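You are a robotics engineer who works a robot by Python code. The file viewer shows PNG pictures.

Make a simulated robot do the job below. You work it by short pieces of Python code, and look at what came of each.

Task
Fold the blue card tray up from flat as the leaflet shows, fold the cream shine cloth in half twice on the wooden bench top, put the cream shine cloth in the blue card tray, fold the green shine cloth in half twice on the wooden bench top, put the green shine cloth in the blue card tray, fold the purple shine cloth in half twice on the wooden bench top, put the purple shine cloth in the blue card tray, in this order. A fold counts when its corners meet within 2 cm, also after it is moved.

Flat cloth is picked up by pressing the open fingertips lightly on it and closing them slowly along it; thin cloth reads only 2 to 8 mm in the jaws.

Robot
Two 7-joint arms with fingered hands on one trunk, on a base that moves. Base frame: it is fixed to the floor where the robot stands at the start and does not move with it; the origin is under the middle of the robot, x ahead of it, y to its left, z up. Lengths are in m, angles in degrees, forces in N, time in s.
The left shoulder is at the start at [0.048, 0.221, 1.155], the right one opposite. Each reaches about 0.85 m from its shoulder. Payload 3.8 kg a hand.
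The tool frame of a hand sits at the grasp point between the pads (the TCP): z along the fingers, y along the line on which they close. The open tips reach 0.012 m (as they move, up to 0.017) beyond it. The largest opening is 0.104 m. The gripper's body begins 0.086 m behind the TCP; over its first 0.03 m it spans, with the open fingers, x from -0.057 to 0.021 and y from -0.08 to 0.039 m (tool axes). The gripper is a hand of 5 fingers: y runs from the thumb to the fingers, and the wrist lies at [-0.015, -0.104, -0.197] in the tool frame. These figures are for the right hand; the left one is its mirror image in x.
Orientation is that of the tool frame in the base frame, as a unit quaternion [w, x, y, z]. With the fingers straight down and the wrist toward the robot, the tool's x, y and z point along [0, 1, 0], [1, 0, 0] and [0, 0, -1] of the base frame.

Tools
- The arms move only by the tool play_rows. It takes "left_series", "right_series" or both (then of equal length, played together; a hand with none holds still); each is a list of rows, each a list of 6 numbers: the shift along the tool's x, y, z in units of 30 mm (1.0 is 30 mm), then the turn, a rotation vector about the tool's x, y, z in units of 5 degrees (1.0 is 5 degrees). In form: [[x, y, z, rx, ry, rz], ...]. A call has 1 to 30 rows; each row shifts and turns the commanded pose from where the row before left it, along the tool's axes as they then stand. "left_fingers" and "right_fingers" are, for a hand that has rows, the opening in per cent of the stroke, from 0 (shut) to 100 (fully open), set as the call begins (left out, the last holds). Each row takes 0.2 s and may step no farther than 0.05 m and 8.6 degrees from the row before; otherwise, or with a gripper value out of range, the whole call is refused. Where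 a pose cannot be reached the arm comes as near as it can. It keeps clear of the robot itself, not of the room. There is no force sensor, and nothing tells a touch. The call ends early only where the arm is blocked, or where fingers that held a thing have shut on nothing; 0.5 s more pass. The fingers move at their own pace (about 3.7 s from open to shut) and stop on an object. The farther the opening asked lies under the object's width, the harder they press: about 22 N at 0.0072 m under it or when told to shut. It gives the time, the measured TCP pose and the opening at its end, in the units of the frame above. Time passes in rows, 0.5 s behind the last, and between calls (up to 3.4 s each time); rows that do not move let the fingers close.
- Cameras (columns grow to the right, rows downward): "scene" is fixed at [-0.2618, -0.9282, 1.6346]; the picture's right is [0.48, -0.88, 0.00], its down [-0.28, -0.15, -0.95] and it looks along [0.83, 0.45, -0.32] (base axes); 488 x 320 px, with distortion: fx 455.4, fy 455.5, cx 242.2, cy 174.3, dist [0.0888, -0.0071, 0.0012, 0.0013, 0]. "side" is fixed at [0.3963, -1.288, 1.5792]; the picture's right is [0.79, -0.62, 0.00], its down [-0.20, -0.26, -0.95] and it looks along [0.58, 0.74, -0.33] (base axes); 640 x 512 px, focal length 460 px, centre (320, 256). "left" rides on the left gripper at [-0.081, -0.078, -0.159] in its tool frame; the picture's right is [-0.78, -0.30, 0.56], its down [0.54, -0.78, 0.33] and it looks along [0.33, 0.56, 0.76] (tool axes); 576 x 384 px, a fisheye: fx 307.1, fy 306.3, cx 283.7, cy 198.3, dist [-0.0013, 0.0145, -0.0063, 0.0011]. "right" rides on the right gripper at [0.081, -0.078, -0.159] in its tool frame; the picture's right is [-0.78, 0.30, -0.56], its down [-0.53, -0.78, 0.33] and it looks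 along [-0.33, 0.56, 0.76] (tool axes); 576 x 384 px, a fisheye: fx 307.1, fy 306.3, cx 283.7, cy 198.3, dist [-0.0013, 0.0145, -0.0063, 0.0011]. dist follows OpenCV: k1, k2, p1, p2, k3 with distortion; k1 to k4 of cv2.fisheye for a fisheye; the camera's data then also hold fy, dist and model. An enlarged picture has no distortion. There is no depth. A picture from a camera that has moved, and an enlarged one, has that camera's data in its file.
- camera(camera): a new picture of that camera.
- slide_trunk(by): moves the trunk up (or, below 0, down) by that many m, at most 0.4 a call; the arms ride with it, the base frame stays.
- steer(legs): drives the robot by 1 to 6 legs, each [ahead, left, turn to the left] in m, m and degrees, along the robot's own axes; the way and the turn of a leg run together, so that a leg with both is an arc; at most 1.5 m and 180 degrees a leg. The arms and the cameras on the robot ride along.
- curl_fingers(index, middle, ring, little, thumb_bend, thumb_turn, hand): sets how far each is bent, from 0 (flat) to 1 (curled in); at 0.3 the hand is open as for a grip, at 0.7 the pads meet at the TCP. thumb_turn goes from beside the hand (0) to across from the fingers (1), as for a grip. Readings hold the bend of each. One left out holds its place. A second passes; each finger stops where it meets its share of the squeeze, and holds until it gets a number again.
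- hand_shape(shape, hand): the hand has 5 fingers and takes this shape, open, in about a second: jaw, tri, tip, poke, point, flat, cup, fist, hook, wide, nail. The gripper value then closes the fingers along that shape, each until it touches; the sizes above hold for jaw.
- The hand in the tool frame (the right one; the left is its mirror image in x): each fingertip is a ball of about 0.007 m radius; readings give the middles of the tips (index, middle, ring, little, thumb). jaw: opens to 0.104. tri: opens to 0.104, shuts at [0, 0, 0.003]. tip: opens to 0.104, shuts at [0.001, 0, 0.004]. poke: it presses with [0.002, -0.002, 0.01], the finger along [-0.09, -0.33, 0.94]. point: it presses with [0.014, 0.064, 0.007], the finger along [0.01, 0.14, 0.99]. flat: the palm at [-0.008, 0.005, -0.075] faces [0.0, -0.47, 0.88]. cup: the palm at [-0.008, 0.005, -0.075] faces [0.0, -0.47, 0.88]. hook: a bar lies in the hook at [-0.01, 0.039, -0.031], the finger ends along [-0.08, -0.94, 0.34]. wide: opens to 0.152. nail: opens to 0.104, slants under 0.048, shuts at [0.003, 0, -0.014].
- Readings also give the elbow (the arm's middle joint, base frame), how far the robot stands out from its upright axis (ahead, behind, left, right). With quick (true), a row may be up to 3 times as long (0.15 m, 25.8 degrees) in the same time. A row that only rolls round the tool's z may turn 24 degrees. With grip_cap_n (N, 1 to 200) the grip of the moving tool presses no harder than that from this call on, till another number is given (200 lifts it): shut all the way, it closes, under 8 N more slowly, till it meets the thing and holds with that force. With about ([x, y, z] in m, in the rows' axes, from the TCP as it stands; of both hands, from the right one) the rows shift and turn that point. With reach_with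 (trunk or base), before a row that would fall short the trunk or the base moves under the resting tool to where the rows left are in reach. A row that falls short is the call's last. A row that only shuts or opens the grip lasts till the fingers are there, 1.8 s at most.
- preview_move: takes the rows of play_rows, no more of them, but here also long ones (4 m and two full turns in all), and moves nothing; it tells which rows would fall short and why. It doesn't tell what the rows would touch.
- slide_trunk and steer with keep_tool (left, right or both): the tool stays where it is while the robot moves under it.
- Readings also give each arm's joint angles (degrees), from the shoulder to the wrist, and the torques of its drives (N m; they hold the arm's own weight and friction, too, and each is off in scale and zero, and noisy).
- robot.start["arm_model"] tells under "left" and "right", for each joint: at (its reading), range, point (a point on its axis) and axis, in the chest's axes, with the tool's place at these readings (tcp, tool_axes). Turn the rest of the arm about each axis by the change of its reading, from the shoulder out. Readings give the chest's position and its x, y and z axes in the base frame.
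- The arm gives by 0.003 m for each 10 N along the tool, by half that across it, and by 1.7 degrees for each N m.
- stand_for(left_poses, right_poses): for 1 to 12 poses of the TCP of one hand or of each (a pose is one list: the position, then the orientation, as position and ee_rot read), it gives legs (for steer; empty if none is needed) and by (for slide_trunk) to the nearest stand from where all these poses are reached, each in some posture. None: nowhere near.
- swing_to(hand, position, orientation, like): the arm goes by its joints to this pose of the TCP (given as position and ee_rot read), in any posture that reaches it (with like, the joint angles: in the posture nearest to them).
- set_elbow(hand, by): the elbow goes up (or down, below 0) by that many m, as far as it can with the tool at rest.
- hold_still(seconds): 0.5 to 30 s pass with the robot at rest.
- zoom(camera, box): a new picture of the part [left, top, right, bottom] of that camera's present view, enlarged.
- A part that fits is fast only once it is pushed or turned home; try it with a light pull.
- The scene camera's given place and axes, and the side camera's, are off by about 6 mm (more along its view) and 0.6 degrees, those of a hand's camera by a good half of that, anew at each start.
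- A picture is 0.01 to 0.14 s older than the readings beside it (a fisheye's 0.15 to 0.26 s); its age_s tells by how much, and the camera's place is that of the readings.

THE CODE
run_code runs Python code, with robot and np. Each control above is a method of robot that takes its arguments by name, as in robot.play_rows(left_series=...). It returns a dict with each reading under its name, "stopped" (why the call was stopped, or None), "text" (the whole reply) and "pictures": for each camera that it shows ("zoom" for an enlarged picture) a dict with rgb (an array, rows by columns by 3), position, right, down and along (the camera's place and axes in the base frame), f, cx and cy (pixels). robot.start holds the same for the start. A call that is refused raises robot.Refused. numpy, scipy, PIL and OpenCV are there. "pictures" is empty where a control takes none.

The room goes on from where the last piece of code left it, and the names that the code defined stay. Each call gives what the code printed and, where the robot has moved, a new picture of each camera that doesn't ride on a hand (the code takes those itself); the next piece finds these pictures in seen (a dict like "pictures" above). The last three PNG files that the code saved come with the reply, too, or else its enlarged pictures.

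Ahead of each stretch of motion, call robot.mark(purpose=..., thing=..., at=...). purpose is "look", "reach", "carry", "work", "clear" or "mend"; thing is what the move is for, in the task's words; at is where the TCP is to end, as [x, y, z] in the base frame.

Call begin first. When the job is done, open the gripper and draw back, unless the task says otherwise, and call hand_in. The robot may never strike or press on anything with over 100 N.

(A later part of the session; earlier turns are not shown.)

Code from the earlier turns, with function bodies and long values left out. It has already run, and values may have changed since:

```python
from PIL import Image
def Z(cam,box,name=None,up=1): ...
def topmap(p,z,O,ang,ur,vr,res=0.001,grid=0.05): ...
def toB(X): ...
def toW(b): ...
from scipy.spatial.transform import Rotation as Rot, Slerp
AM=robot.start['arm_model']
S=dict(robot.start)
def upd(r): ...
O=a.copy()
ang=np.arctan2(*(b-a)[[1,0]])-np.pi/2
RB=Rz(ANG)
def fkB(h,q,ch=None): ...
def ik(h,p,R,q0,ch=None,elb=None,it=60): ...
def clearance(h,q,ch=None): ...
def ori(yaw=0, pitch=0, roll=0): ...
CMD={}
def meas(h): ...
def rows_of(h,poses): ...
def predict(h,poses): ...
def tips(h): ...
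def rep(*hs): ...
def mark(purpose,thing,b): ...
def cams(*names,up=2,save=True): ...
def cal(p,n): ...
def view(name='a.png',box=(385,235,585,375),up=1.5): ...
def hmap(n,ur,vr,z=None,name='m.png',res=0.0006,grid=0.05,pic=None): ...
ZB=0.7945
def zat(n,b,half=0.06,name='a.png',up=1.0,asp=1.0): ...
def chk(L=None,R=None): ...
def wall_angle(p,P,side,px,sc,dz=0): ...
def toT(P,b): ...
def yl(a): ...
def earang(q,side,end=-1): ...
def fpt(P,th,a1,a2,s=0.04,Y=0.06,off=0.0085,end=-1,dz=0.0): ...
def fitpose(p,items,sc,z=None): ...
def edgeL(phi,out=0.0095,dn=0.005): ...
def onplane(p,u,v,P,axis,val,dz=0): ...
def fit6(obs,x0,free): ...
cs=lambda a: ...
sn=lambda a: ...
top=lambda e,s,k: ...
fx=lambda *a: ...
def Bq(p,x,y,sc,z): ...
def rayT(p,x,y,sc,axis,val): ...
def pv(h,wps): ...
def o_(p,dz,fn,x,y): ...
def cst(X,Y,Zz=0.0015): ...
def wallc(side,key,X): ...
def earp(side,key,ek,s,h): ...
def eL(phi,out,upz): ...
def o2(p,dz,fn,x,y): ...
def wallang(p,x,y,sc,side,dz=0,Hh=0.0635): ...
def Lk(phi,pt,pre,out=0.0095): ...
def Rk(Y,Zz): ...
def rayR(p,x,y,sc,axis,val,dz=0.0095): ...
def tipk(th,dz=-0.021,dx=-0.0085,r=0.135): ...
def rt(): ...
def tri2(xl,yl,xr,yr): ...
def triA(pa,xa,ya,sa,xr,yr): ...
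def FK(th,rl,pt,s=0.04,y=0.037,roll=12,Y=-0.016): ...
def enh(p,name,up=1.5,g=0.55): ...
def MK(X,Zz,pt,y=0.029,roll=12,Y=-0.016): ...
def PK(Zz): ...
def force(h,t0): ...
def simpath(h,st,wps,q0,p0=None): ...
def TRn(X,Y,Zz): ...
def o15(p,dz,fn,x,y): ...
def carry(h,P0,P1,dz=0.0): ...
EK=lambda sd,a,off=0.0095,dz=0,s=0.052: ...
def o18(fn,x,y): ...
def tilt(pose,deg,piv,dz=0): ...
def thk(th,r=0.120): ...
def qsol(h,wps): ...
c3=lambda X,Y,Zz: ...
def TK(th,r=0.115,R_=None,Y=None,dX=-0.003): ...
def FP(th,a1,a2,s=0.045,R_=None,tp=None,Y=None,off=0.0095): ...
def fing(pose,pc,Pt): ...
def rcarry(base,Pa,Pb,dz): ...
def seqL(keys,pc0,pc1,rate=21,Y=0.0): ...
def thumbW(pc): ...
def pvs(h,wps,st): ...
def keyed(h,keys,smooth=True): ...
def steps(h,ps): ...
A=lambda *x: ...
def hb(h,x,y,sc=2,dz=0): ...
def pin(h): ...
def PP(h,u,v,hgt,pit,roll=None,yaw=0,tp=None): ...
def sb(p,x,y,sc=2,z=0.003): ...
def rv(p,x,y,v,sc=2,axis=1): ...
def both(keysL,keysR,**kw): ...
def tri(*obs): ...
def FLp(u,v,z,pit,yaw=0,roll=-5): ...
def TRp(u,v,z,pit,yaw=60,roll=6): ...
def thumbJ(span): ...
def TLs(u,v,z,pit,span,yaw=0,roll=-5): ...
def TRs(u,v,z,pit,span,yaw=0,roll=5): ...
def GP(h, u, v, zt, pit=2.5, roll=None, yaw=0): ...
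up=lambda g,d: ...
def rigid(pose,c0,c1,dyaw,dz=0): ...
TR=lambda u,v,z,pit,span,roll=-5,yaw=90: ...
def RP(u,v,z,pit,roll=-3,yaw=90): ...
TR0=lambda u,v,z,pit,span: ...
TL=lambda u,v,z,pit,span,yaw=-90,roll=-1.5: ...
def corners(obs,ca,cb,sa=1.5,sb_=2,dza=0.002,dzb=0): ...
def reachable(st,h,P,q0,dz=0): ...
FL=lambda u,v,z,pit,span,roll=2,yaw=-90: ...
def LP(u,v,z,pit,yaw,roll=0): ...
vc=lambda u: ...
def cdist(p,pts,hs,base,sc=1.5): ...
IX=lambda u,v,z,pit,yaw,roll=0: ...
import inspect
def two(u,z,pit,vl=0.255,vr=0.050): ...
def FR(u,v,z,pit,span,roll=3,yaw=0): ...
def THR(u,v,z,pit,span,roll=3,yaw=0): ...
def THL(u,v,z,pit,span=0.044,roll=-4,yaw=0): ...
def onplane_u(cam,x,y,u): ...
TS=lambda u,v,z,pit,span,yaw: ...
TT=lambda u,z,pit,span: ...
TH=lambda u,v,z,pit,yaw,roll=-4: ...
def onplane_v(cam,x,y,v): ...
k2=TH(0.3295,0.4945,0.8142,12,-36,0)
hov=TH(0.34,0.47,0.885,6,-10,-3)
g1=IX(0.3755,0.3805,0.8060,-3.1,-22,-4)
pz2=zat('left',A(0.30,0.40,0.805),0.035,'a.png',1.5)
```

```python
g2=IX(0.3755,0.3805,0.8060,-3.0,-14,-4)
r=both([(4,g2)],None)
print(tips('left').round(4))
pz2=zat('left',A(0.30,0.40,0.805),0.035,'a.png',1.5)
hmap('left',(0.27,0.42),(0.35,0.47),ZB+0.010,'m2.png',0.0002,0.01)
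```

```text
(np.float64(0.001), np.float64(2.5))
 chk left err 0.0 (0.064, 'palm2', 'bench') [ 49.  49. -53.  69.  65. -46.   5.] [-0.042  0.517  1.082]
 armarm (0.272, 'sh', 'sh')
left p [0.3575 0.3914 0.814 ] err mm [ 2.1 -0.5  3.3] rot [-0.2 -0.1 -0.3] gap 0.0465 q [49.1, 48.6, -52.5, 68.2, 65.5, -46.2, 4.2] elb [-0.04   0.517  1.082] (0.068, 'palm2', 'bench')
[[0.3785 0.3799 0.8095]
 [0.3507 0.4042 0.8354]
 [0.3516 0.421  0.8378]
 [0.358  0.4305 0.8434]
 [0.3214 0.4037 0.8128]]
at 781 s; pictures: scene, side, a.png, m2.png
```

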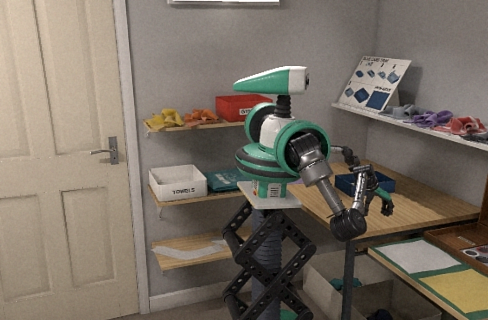

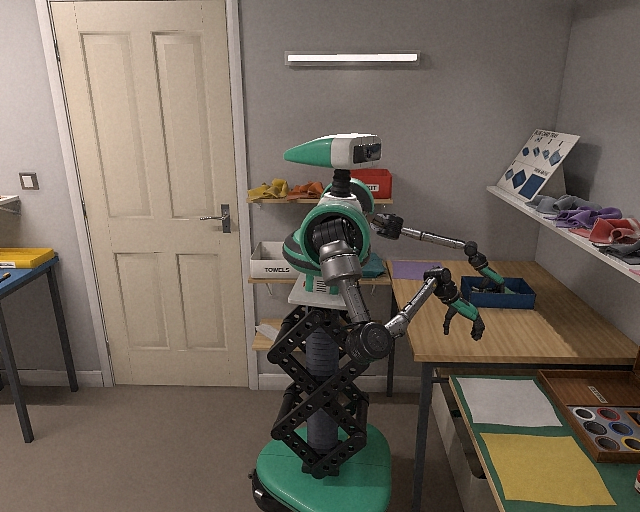

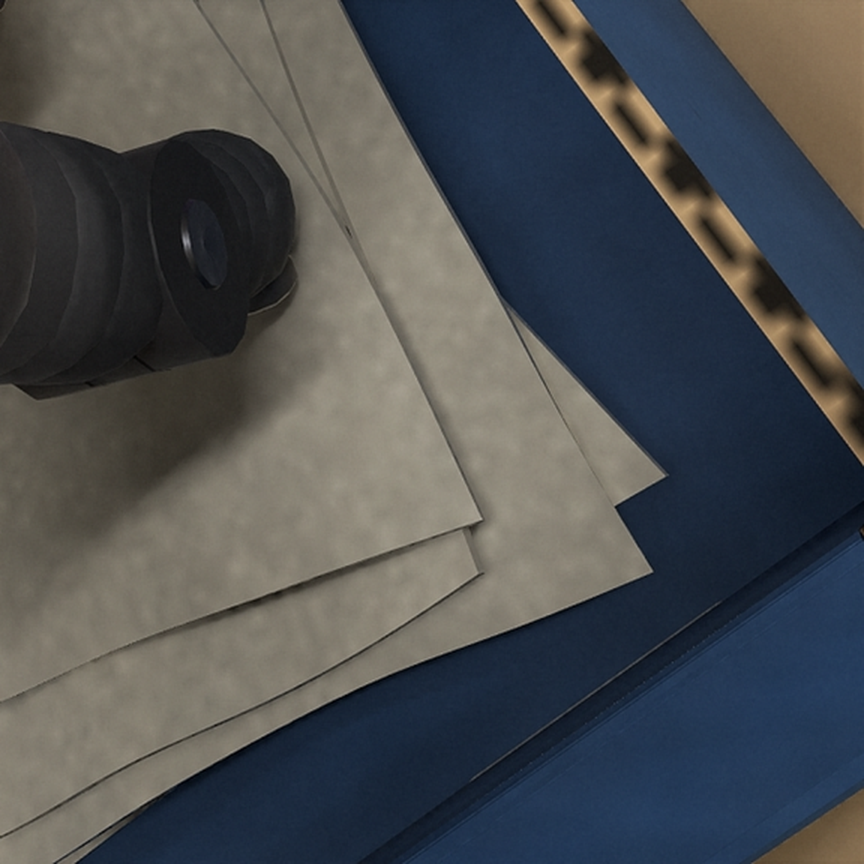

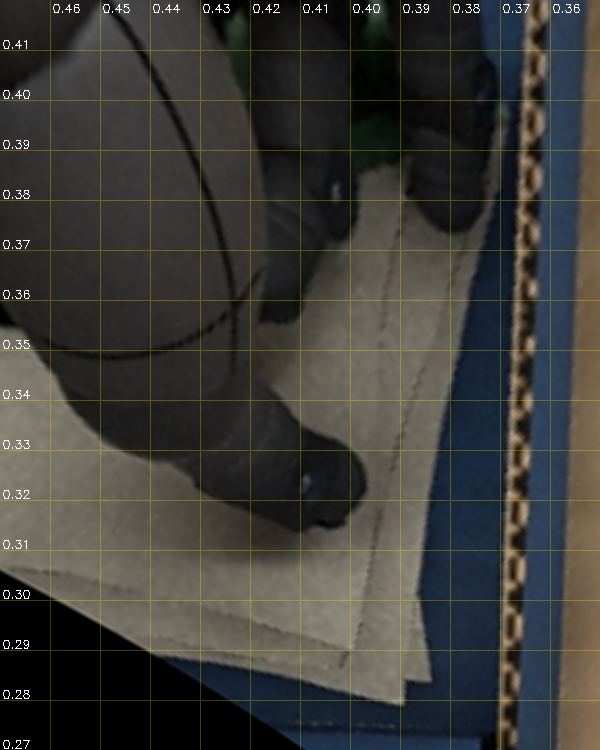

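```python
g3=IX(0.3755,0.3805,0.8065,-9,-14,-4)
hov=IX(0.372,0.44,0.895,3,-8,-3)
mark('clear','cream shine cloth',hov[0])
r=both([(2,g3),(5,up(g3,0.025)),(11,hov),(12,hov)],None)
pz2=zat('left',A(0.295,0.395,0.805),0.03,'a.png',1.5)
pg=zat('left',A(0.405,0.375,0.815),0.025,'c.png',1.3)
hmap('left',(0.26,0.53),(0.34,0.55),ZB+0.010,'m2.png',0.0003,0.01)
```

```text
(np.float64(0.019), np.float64(3.4))
 chk left err 0.0 (0.048, 'elb', 'upper') [ 48.  63. -48.  82.  65. -46.  14.] [-0.078  0.566  1.121]
 armarm (0.272, 'sh', 'sh')
left p [0.3509 0.449  0.8987] err mm [ 0.5 -0.3  1.2] rot [-0.2 -0.   0.2] gap 0.0475 q [47.9, 62.8, -48.9, 82.3, 65.0, -46.0, 14.4] elb [-0.078  0.566  1.123] (0.048, 'elb', 'upper')
at 784 s; pictures: scene, side, a.png, c.png, m2.png
```

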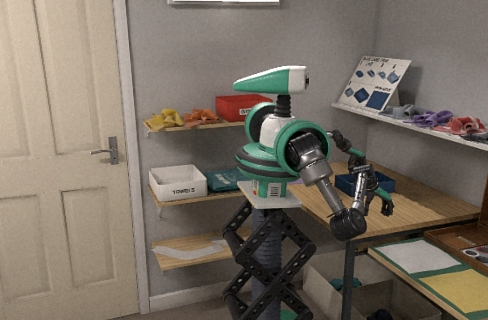

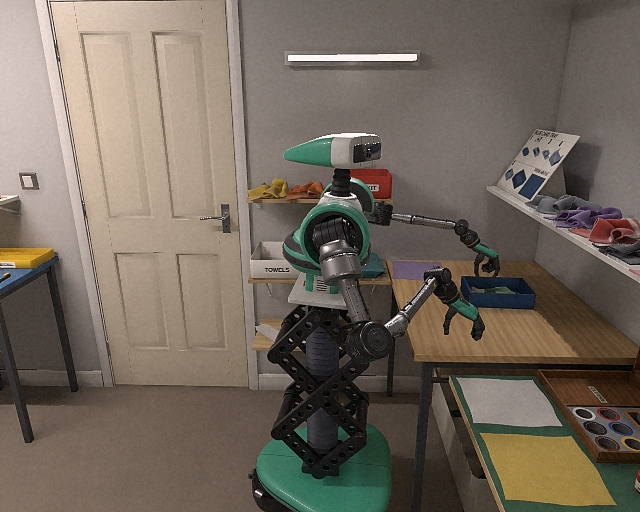

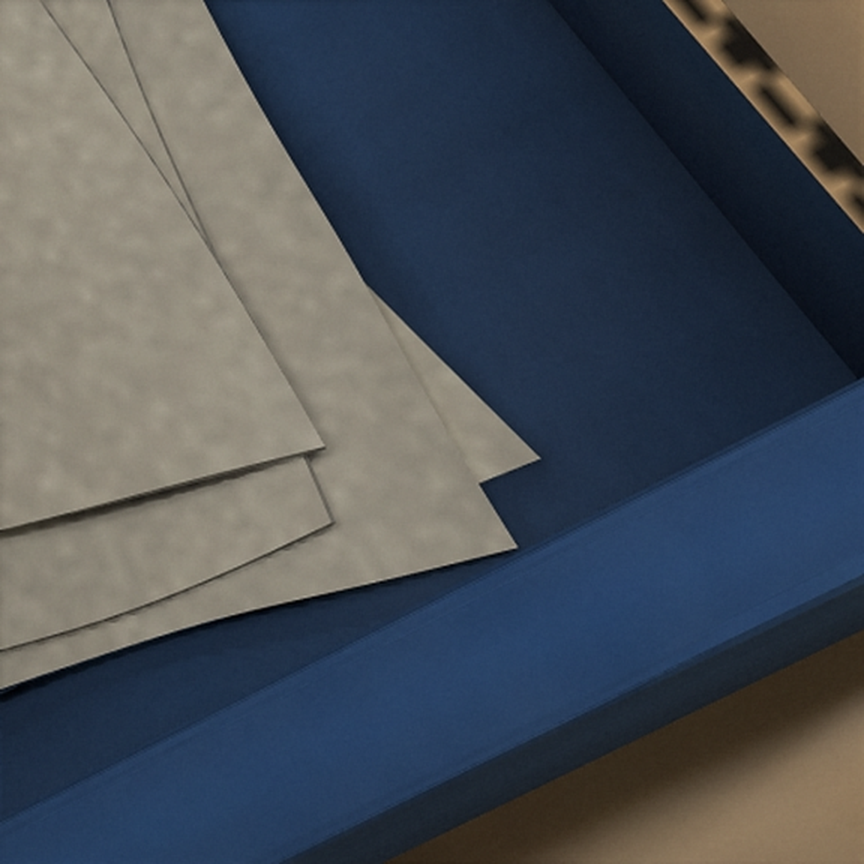

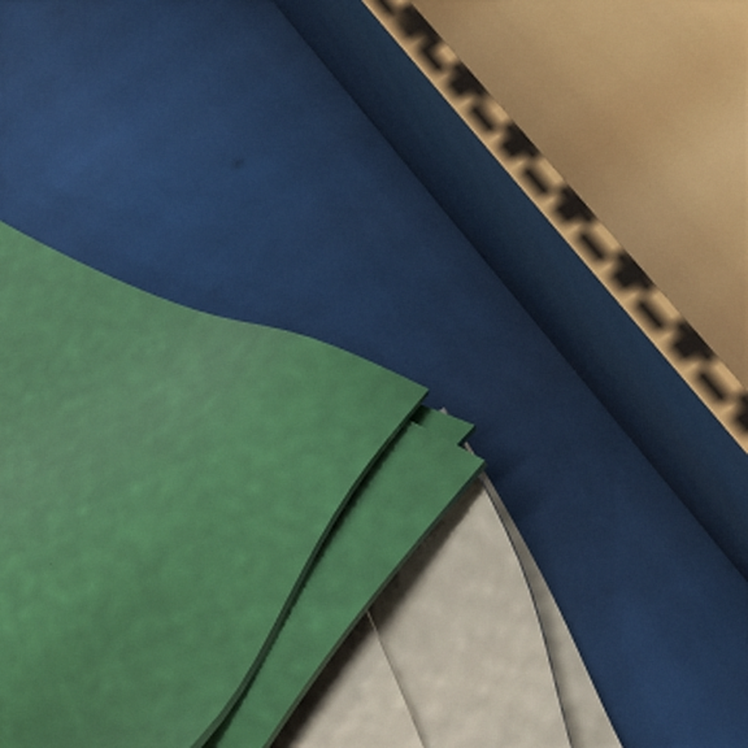

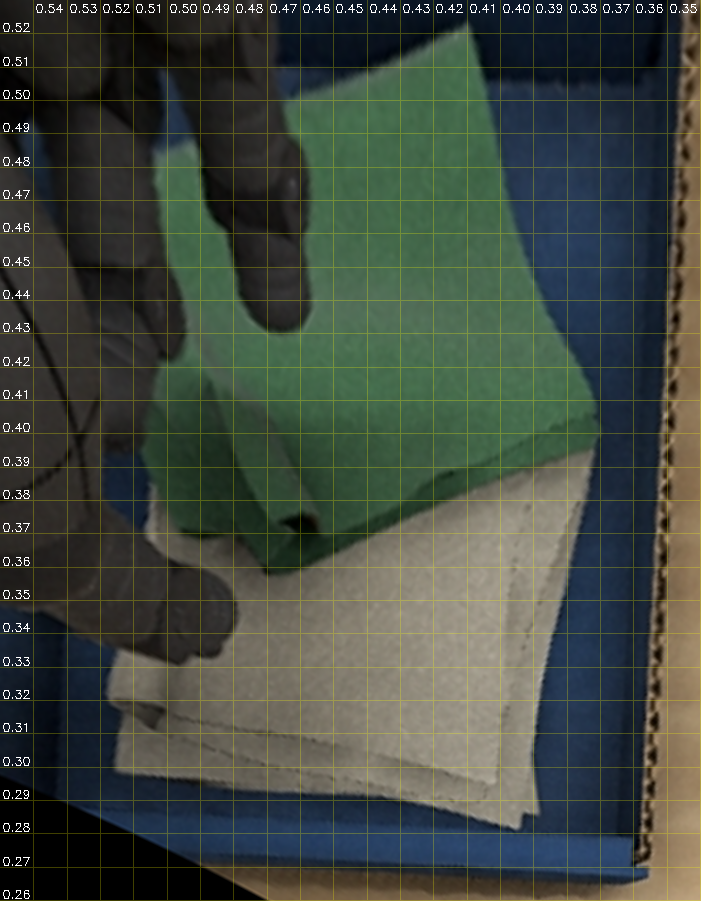

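```python
cdist(pz2,{'B1':(326,447),'B2':(332,522),'A2':(517,547),'A1':(541,458)},[0.0065,0.0045,0.0025,0.001],ZB+0.0045,sc=1.5)
cdist(pg,{'B1':(428,389),'B2':(484,459),'A2':(474,425)},[0.008,0.003,0.0],ZB+0.017,sc=1.3)
print(toB(pz2['position']))
pl=zat('left',A(0.375,0.48,0.82),0.04,'b.png',1.3)
pa=view('a.png',(465,272,525,306),1.5)
```

```text
B1 [0.2937 0.4017 0.8055]
B2 [0.2891 0.4051 0.8035]
A2 [0.2811 0.3942 0.8015]
A1 [0.2858 0.3882 0.8   ]
{'B1B2': (0.0061, 0.0058), 'B1A2': (0.0153, 0.0147), 'B1A1': (0.0166, 0.0157), 'B2A2': (0.0137, 0.0135), 'B2A1': (0.0176, 0.0172), 'A2A1': (0.0078, 0.0076)}
B1 [0.3968 0.3717 0.8195]
B2 [0.39   0.3717 0.8145]
A2 [0.3953 0.3701 0.8115]
{'B1B2': (0.0084, 0.0068), 'B1A2': (0.0083, 0.0022), 'B2A2': (0.0063, 0.0055)}
[0.2544 0.3884 1.0588]
at 784 s; pictures: b.png, a.png
```

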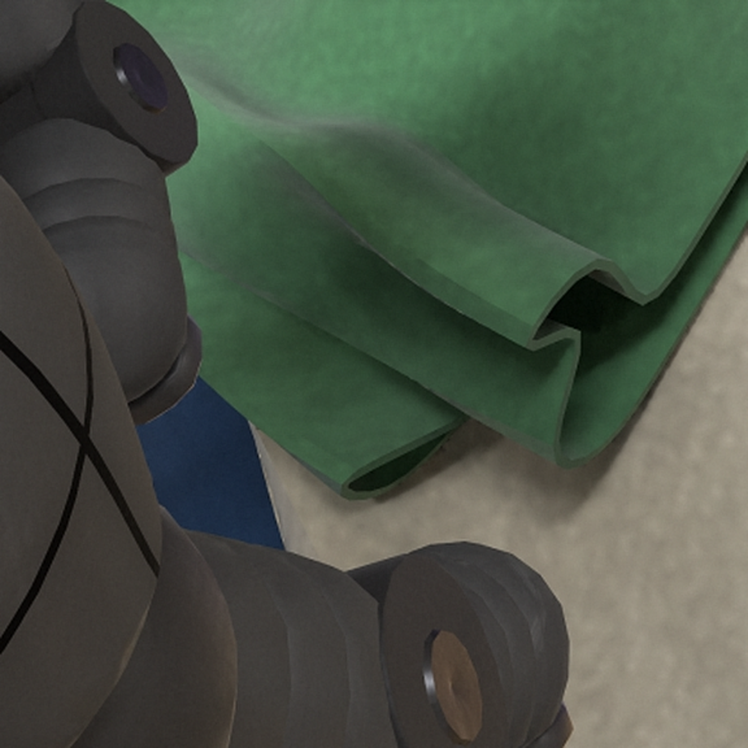

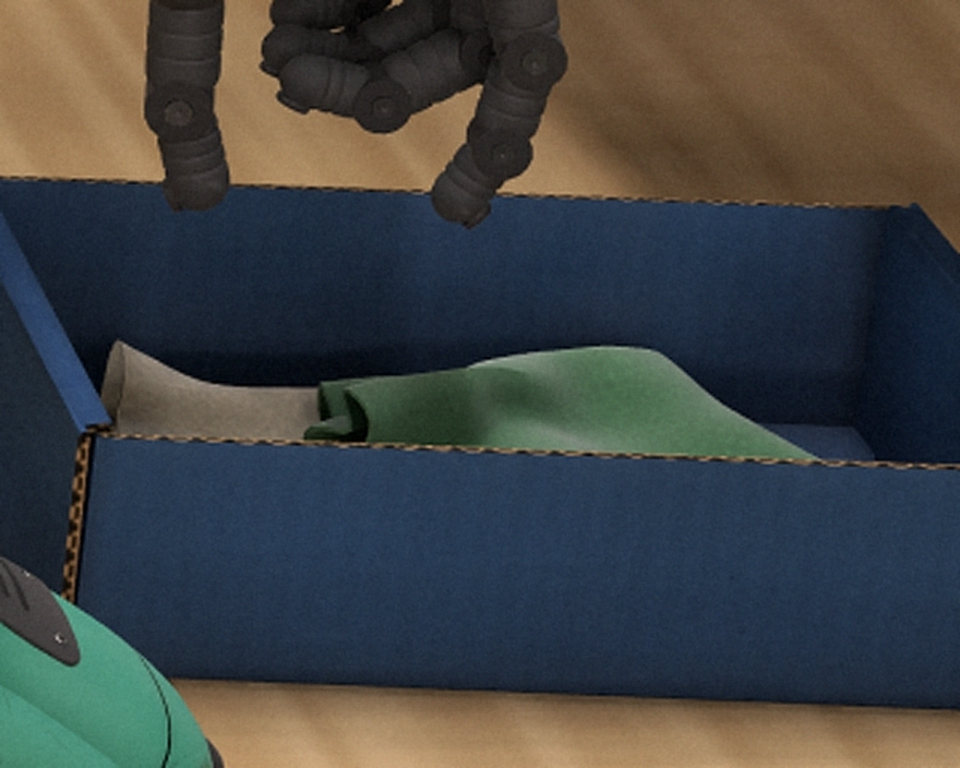

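```python
pp=cal(Z('side',[380,250,465,290],'a.png',1.5),'side')
Image.fromarray(topmap(pp,ZB+0.002,O,ang,(-0.03,0.33),(0.55,0.95),0.0005,0.02)).save('m1.png')
def lp(u,v,z,yaw,pit=1,roll=-3): return GP('left',u,v,z,pit,roll,yaw)
for yaw in (0,20,35):
    print('yaw',yaw)
    Lp=keyed('left',[(6,(A(0.25,0.52,0.90),ori(yaw/2,0,-3))),(14,lp(0.14,0.665,0.84,yaw)),(18,lp(0.14,0.665,0.805,yaw))]);chk(L=Lp)
    Lp2=Lp+[lp(0.135,v_,0.805,yaw) for v_ in np.linspace(0.65,0.25,12)]
    qs,em,w,el=predict('left',Lp2);print(em,w,qs[-1].round(0))
```

```text
yaw 0
 chk left err 0.0 (-0.005, 'fore', 'upper') [ 51.  98. -91.  87. 143. -12. -47.] [-0.201  0.623  1.226]
 armarm (0.272, 'sh', 'sh')
0.08075334271853409 (-0.005, 'fore', 'upper') [-65. 146.  20. 130. 163.  56. -37.]
yaw 20
 chk left err 0.0 (-0.002, 'elb', 'upper') [ 34.  99. -77.  95.  39. -12.  75.] [-0.197  0.622  1.24 ]
 armarm (0.272, 'sh', 'sh')
3.9487161316221736e-05 (-0.002, 'elb', 'upper') [ 47.  56. -83. 125.  12. -83. 104.]
yaw 35
 chk left err 0.0 (-0.002, 'elb', 'upper') [ 29.  99. -71.  99.  29. -25.  97.] [-0.192  0.621  1.24 ]
 armarm (0.272, 'sh', 'sh')
3.091336716018617e-05 (-0.002, 'elb', 'upper') [ 38.  48. -72. 122.   9. -96. 110.]
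at 784 s; pictures: a.png, m1.png
```

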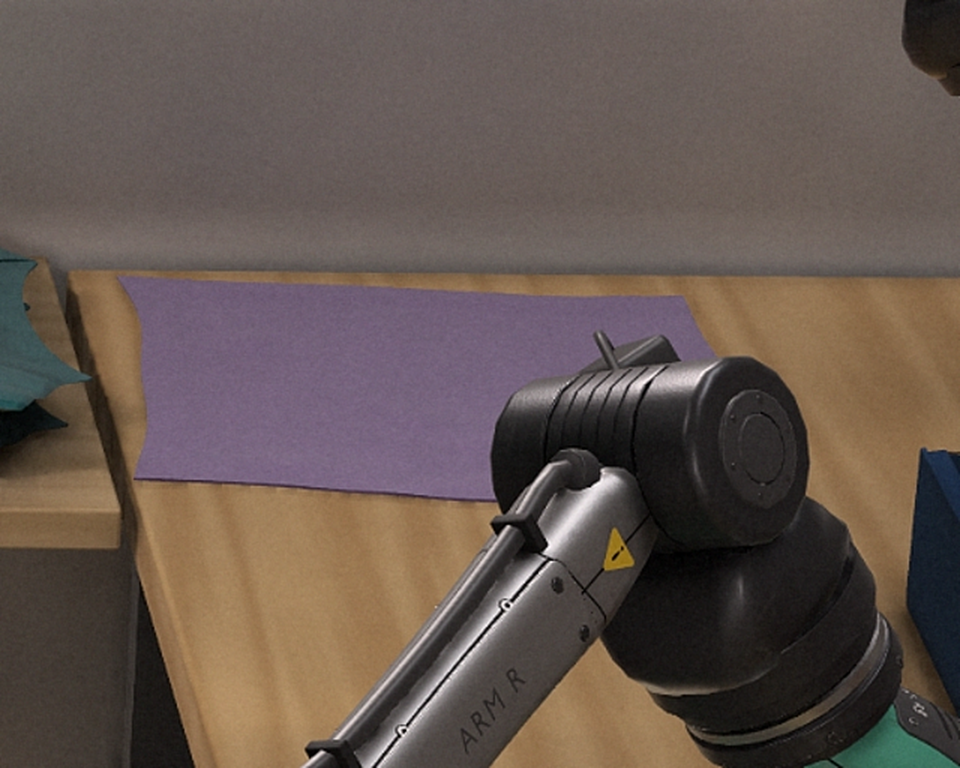

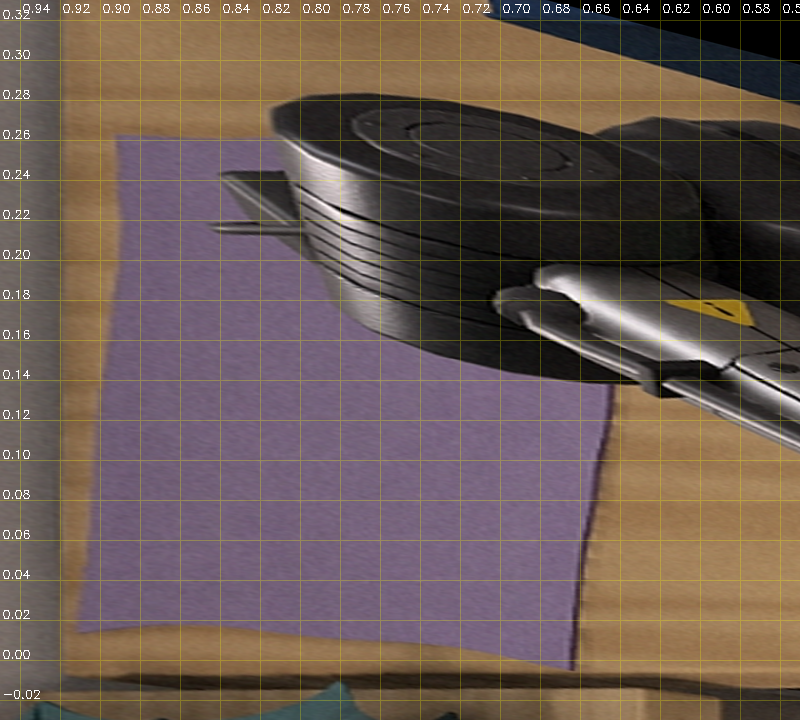

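```python
print(AM['left']['range'])
for yaw in (-20,0,20):
  for pit,roll in((1,-3),(1,8)):
    P=GP('left',0.12,0.668,0.805,pit,roll,yaw)
    for elb in ([-0.15,0.55,0.92],[-0.18,0.6,1.02]):
        q,e,er,pts=ik('left',P[0],P[1],[15,55,-10,100,50,-70,20],elb=elb,it=120)
        print(yaw,roll,q.round(0),round(e,4),round(er,1),pts[3].round(3),clearance('left',q))
print(S['left_joint angles'],toB(S['left_elbow']))
print(robot.preview_move(left_series=rows_of('left',[(A(0.25,0.52,0.90),ori(0,0,-3)),GP('left',0.12,0.668,0.83,1,-3,0)]))['text'][:900])
```

```text
[[-66.0, 170.0], [-23.0, 147.0], [-147.0, 147.0], [2.0, 144.0], [-164.0, 164.0], [-115.0, 115.0], [-172.0, 172.0]]
-20 -3 [  4.  27.  53.  79.  52. -87. -64.] 0.0 0.0 [-0.188  0.481  0.971] (0.049, 'wr', 'brk')
-20 -3 [-17.  45.  38.  79.  80. -67. -55.] 0.0 0.0 [-0.249  0.552  1.03 ] (0.048, 'wr', 'brk')
-20 8 [  1.  21.  54.  89.  47. -81. -67.] 0.0 0.0 [-0.208  0.455  0.954] (0.062, 'wr', 'brk')
-20 8 [-20.  38.  41.  89.  69. -62. -54.] 0.0 0.0 [-0.272  0.531  1.012] (0.059, 'wr', 'brk')
0 -3 [  1.  20.  54.  89.  44. -79. -45.] 0.0 0.0 [-0.207  0.452  0.953] (0.062, 'wr', 'brk')
0 -3 [-19.  36.  42.  89.  64. -61. -31.] 0.0 0.0 [-0.271  0.525  1.006] (0.058, 'wr', 'brk')
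0 8 [  1.  13.  54.  97.  33. -74. -49.] 0.0 0.0 [-0.208  0.419  0.94 ] (0.066, 'palm2', 'bench')
0 8 [-31.  43.  36.  97.  56. -48. -19.] 0.0 0.0 [-0.298  0.55   1.041] (0.066, 'palm2', 'bench')
20 -3 [  2.  13.  55.  97.  29. -73. -26.] 0.0 0.0 [-0.208  0.416  0.939] (0.063, 'palm2', 'bench')
20 -3 [-31.  42.  37.  97.  51. -49.   6.] 0.0 0.0 [-0.299  0.547  1.038] (0.063, 'palm2', 'bench')
20 8 [-19.  29.  38. 102.  29. -60.  -1.] 0.0 0.0 [-0.28   0.492  0.982] (0.066, 'palm2', 'bench')
20 8 [-36.  48.  32. 102.  35. -49.  21.] 0.0 0.0 [-0.297  0.566  1.062] (0.052, 'elb', 'upper')
[47.9, 62.8, -48.9, 82.3, 65.0, -46.0, 14.4] [-0.0777  0.5664  1.1231]
every row is in reach
left fingertips at the last pose, as now bent (base frame): [[1.992, -0.057, 0.832], [1.976, -0.021, 0.855], [1.984, -0.007, 0.858], [1.993, -0.001, 0.865], [1.951, -0.01, 0.831]]
at 784 s; pictures: scene, side
```

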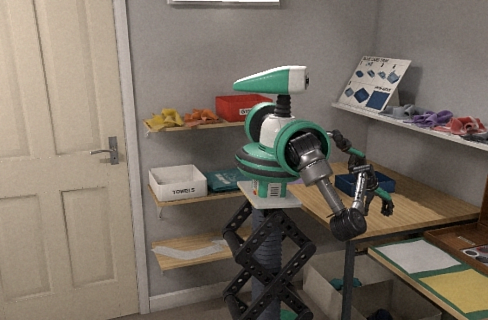

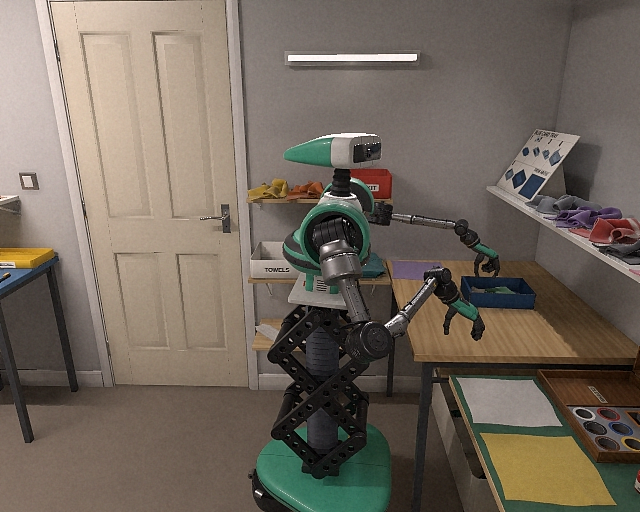

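```python
P=GP('left',0.125,0.655,0.875,1,0,-3)
qT,e,er,pts=ik('left',P[0],P[1],[1,20,54,89,44,-79,-45],elb=[-0.17,0.5,0.95],it=120);print(qT.round(0),e,pts[3].round(3))
q0=np.array(S['left_joint angles'])
for s in np.linspace(0,1,9):
    q=q0+(qT-q0)*s;pp_,RR,pts,axs=fkB('left',q);tp=pp_+np.array(S['left_fingertips'])@RR.T
    print(round(s,2),pp_.round(3),'mintip',tp[:,2].min().round(3),pts[3].round(3),clearance('left',q))
Pp=GP('left',0.12,0.668,0.805,1,0,-3)
q=qT.copy();worst=(9,)
for v_ in np.linspace(0.668,0.05,20):
    Pq=GP('left',0.12,v_,0.805,1,0,-3);q,e,er,pts=ik('left',Pq[0],Pq[1],q,it=20);print(round(v_,2),q.round(0),round(e,4),pts[3].round(2),clearance('left',q))
```

```text
[  2.  22.  54. 100.  42. -88. -40.] 3.554447978966673e-16 [-0.201  0.46   0.957]
0.0 [0.351 0.449 0.899] mintip 0.894 [-0.078  0.567  1.123] (0.048, 'elb', 'upper')
0.12 [0.358 0.421 0.924] mintip 0.917 [-0.075  0.554  1.1  ] (0.057, 'elb', 'upper')
0.25 [0.359 0.412 0.946] mintip 0.937 [-0.078  0.542  1.076] (0.07, 'elb', 'upper')
0.38 [0.354 0.423 0.961] mintip 0.951 [-0.085  0.529  1.053] (0.088, 'elb', 'upper')
0.5 [0.339 0.452 0.966] mintip 0.955 [-0.099  0.517  1.029] (0.11, 'elb', 'upper')
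0.62 [0.313 0.496 0.959] mintip 0.948 [-0.117  0.504  1.007] (0.134, 'elb', 'upper')
0.75 [0.271 0.549 0.94 ] mintip 0.93 [-0.141  0.49   0.987] (0.12, 'fore', 'upper')
0.88 [0.209 0.604 0.911] mintip 0.904 [-0.169  0.475  0.97 ] (0.071, 'wr', 'upper')
1.0 [0.125 0.655 0.879] mintip 0.874 [-0.201  0.46   0.957] (0.038, 'wr', 'upper')
0.67 [  1.  20.  54.  90.  43. -78. -48.] 0.0 [-0.21  0.45  0.95] (0.064, 'wr', 'brk')
0.64 [ -1.  15.  52.  97.  41. -79. -45.] 0.0 [-0.22  0.43  0.94] (0.064, 'palm2', 'bench')
0.6 [ -2.  11.  50. 103.  38. -79. -43.] 0.0 [-0.23  0.41  0.94] (0.064, 'palm2', 'bench')
0.57 [ -4.   7.  48. 108.  35. -78. -40.] 0.0 [-0.24  0.39  0.93] (0.064, 'palm2', 'bench')
0.54 [ -5.   3.  45. 113.  32. -78. -38.] 0.0 [-0.24  0.37  0.93] (0.064, 'palm2', 'bench')
0.51 [ -7.  -1.  41. 117.  28. -77. -35.] 0.0 [-0.25  0.35  0.93] (0.064, 'palm2', 'bench')
0.47 [ -8.  -5.  38. 121.  24. -76. -33.] 0.0 [-0.26  0.33  0.93] (0.064, 'palm2', 'bench')
0.44 [ -9.  -9.  34. 124.  20. -75. -31.] 0.0 [-0.27  0.31  0.93] (0.064, 'palm2', 'bench')
0.41 [-11. -13.  29. 126.  15. -74. -30.] 0.0 [-0.27  0.28  0.93] (0.064, 'palm2', 'bench')
0.38 [-12. -17.  24. 128.   9. -72. -28.] 0.0 [-0.28  0.26  0.94] (0.064, 'palm2', 'bench')
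0.34 [-14. -20.  19. 129.   4. -71. -26.] 0.0 [-0.29  0.24  0.95] (0.064, 'palm2', 'bench')
0.31 [-16. -22.  13. 130.  -2. -69. -23.] 0.0001 [-0.3   0.23  0.95] (0.064, 'palm2', 'bench')
0.28 [-18. -22.   6. 129.  -7. -67. -17.] 0.0001 [-0.31  0.23  0.96] (0.064, 'palm2', 'bench')
0.25 [-19. -22.   0. 128. -13. -65. -12.] 0.0 [-0.31  0.23  0.96] (0.064, 'palm2', 'bench')
0.21 [-20. -22.  -6. 127. -19. -65.  -7.] 0.0 [-0.31  0.23  0.96] (0.064, 'palm2', 'bench')
0.18 [-19. -22. -11. 124. -24. -64.  -1.] 0.0001 [-0.31  0.22  0.96] (0.064, 'palm2', 'bench')
0.15 [-18. -22. -16. 121. -29. -64.   4.] 0.0001 [-0.31  0.22  0.96] (0.064, 'palm2', 'bench')
0.12 [-17. -22. -20. 118. -34. -65.  10.] 0.0001 [-0.3   0.22  0.96] (0.064, 'palm2', 'bench')
0.08 [-15. -22. -25. 113. -38. -66.  16.] 0.0001 [-0.29  0.22  0.96] (0.064, 'palm2', 'bench')
0.05 [-12. -22. -28. 109. -41. -67.  22.] 0.0001 [-0.28  0.21  0.96] (0.064, 'palm2', 'bench')
at 784 s; pictures: none, as the robot has not moved
```

```python
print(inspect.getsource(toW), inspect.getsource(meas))
P=GP('left',0.121,0.668,0.862,1,0,-4.5)
qT,e,er,pts=ik('left',P[0],P[1],qT,elb=[-0.17,0.5,0.95],it=120)
Rw=RB@P[1];qw=Rot.from_matrix(Rw).as_quat();qw=[float(qw[3]),float(qw[0]),float(qw[1]),float(qw[2])]
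mark('reach','purple shine cloth',P[0])
r=upd(robot.swing_to(hand='left',position=[float(x) for x in toW(P[0])],orientation=qw,like=[float(x) for x in qT]));print(r['stopped'])
CMD['left']=P;rep('left')
hp=cams('left')
hmap('left',(-0.03,0.33),(0.55,0.95),ZB+0.003,'m2.png',0.0005,0.02)
```

```text
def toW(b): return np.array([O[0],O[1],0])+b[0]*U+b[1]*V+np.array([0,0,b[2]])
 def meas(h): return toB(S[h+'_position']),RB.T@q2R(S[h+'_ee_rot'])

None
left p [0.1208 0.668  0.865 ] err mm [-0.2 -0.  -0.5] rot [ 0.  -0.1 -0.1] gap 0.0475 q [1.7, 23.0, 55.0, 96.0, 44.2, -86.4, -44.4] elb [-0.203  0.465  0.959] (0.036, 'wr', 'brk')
at 787 s; pictures: scene, side, h.png, m2.png
```

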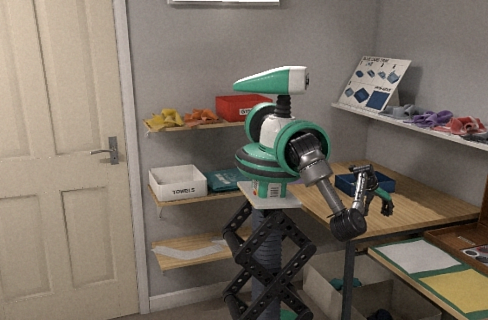

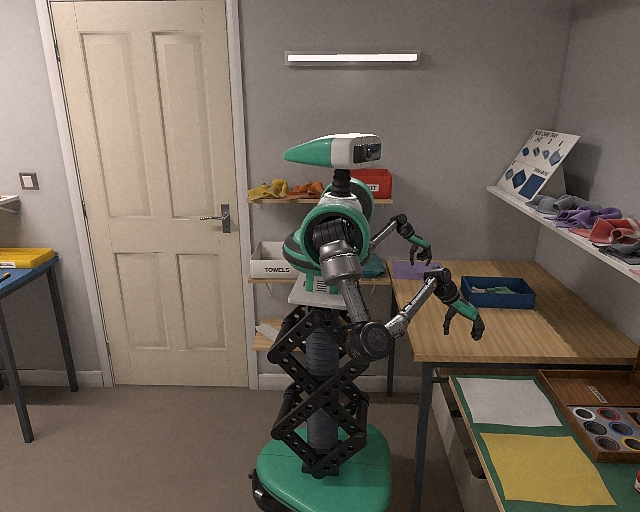

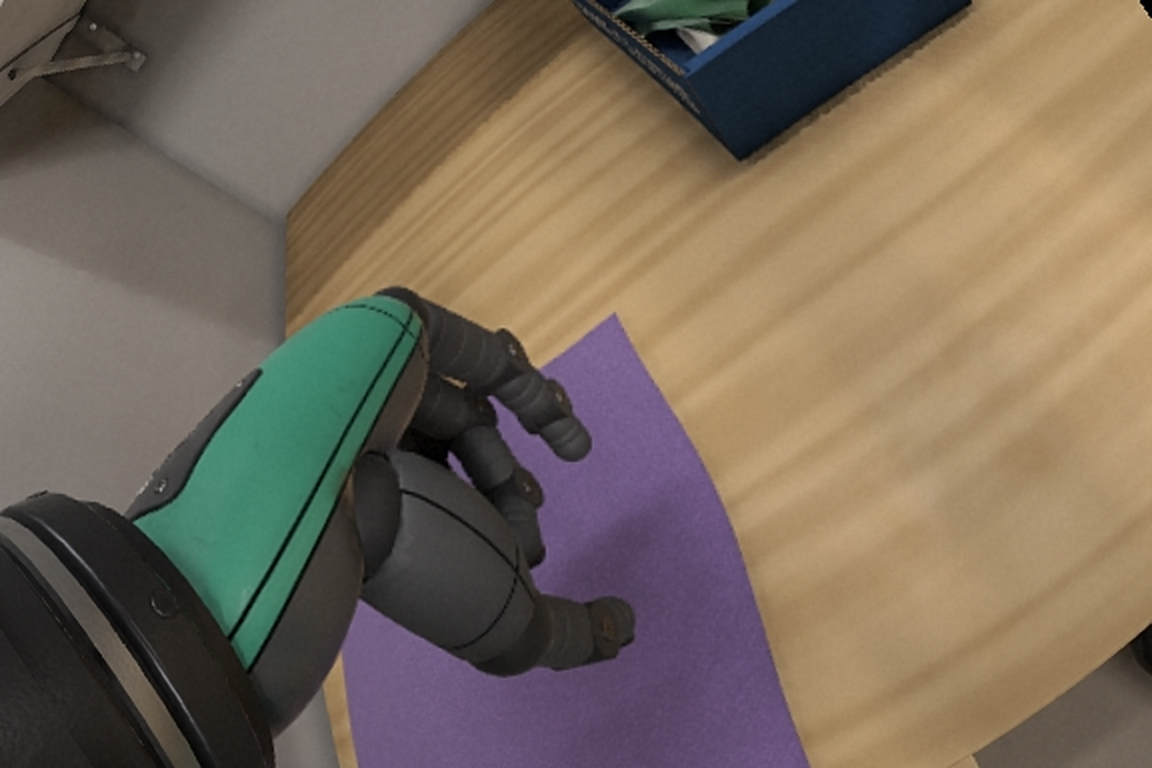

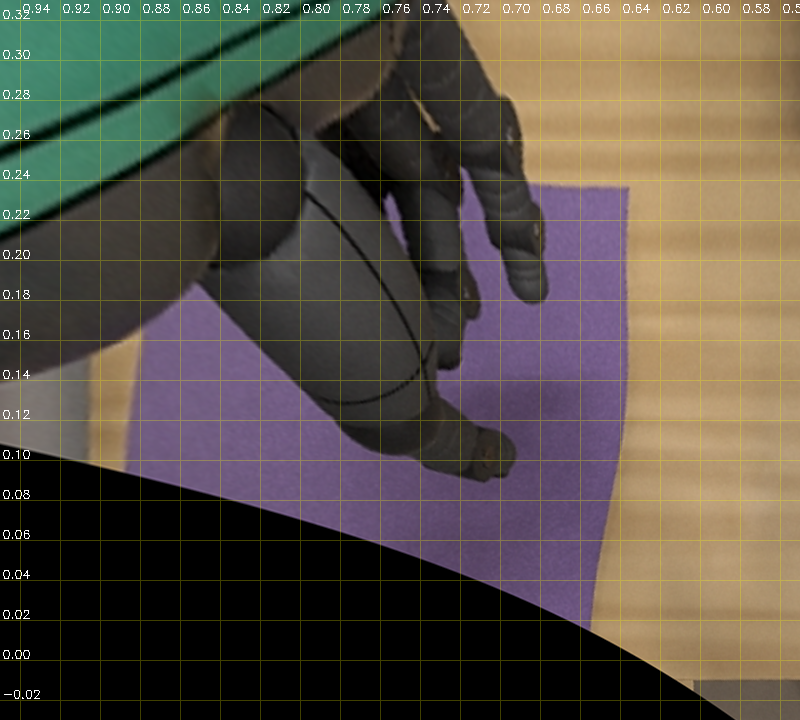

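```python
import linecache
rep()
p=view('a.png',(350,235,560,375),1.5)
hp=cams('left','right',up=1.5)
pm=hmap('left',(-0.05,0.35),(0.5,0.95),ZB+0.004,'m.png',0.0006)
print(S['left_finger_gap'],S['right_finger_gap'])
```

```text
left p [0.1208 0.668  0.865 ] err mm [-0.2 -0.  -0.5] rot [ 0.  -0.1 -0.1] gap 0.0475 q [1.7, 23.0, 55.0, 96.0, 44.2, -86.4, -44.4] elb [-0.203  0.465  0.959] (0.036, 'wr', 'brk')
right p [ 0.1348 -0.0001  0.8852] err mm [-0.2 -0.1 -0.5] rot [-0.1 -0.3  0.1] gap 0.0673 q [24.1, 34.0, -42.7, 124.9, 18.3, -84.9, 49.6] elb [-0.173 -0.267  0.988] (0.14, 'palm2', 'bench')
0.0475 0.0673
at 787 s; pictures: a.png, h.png, m.png
```

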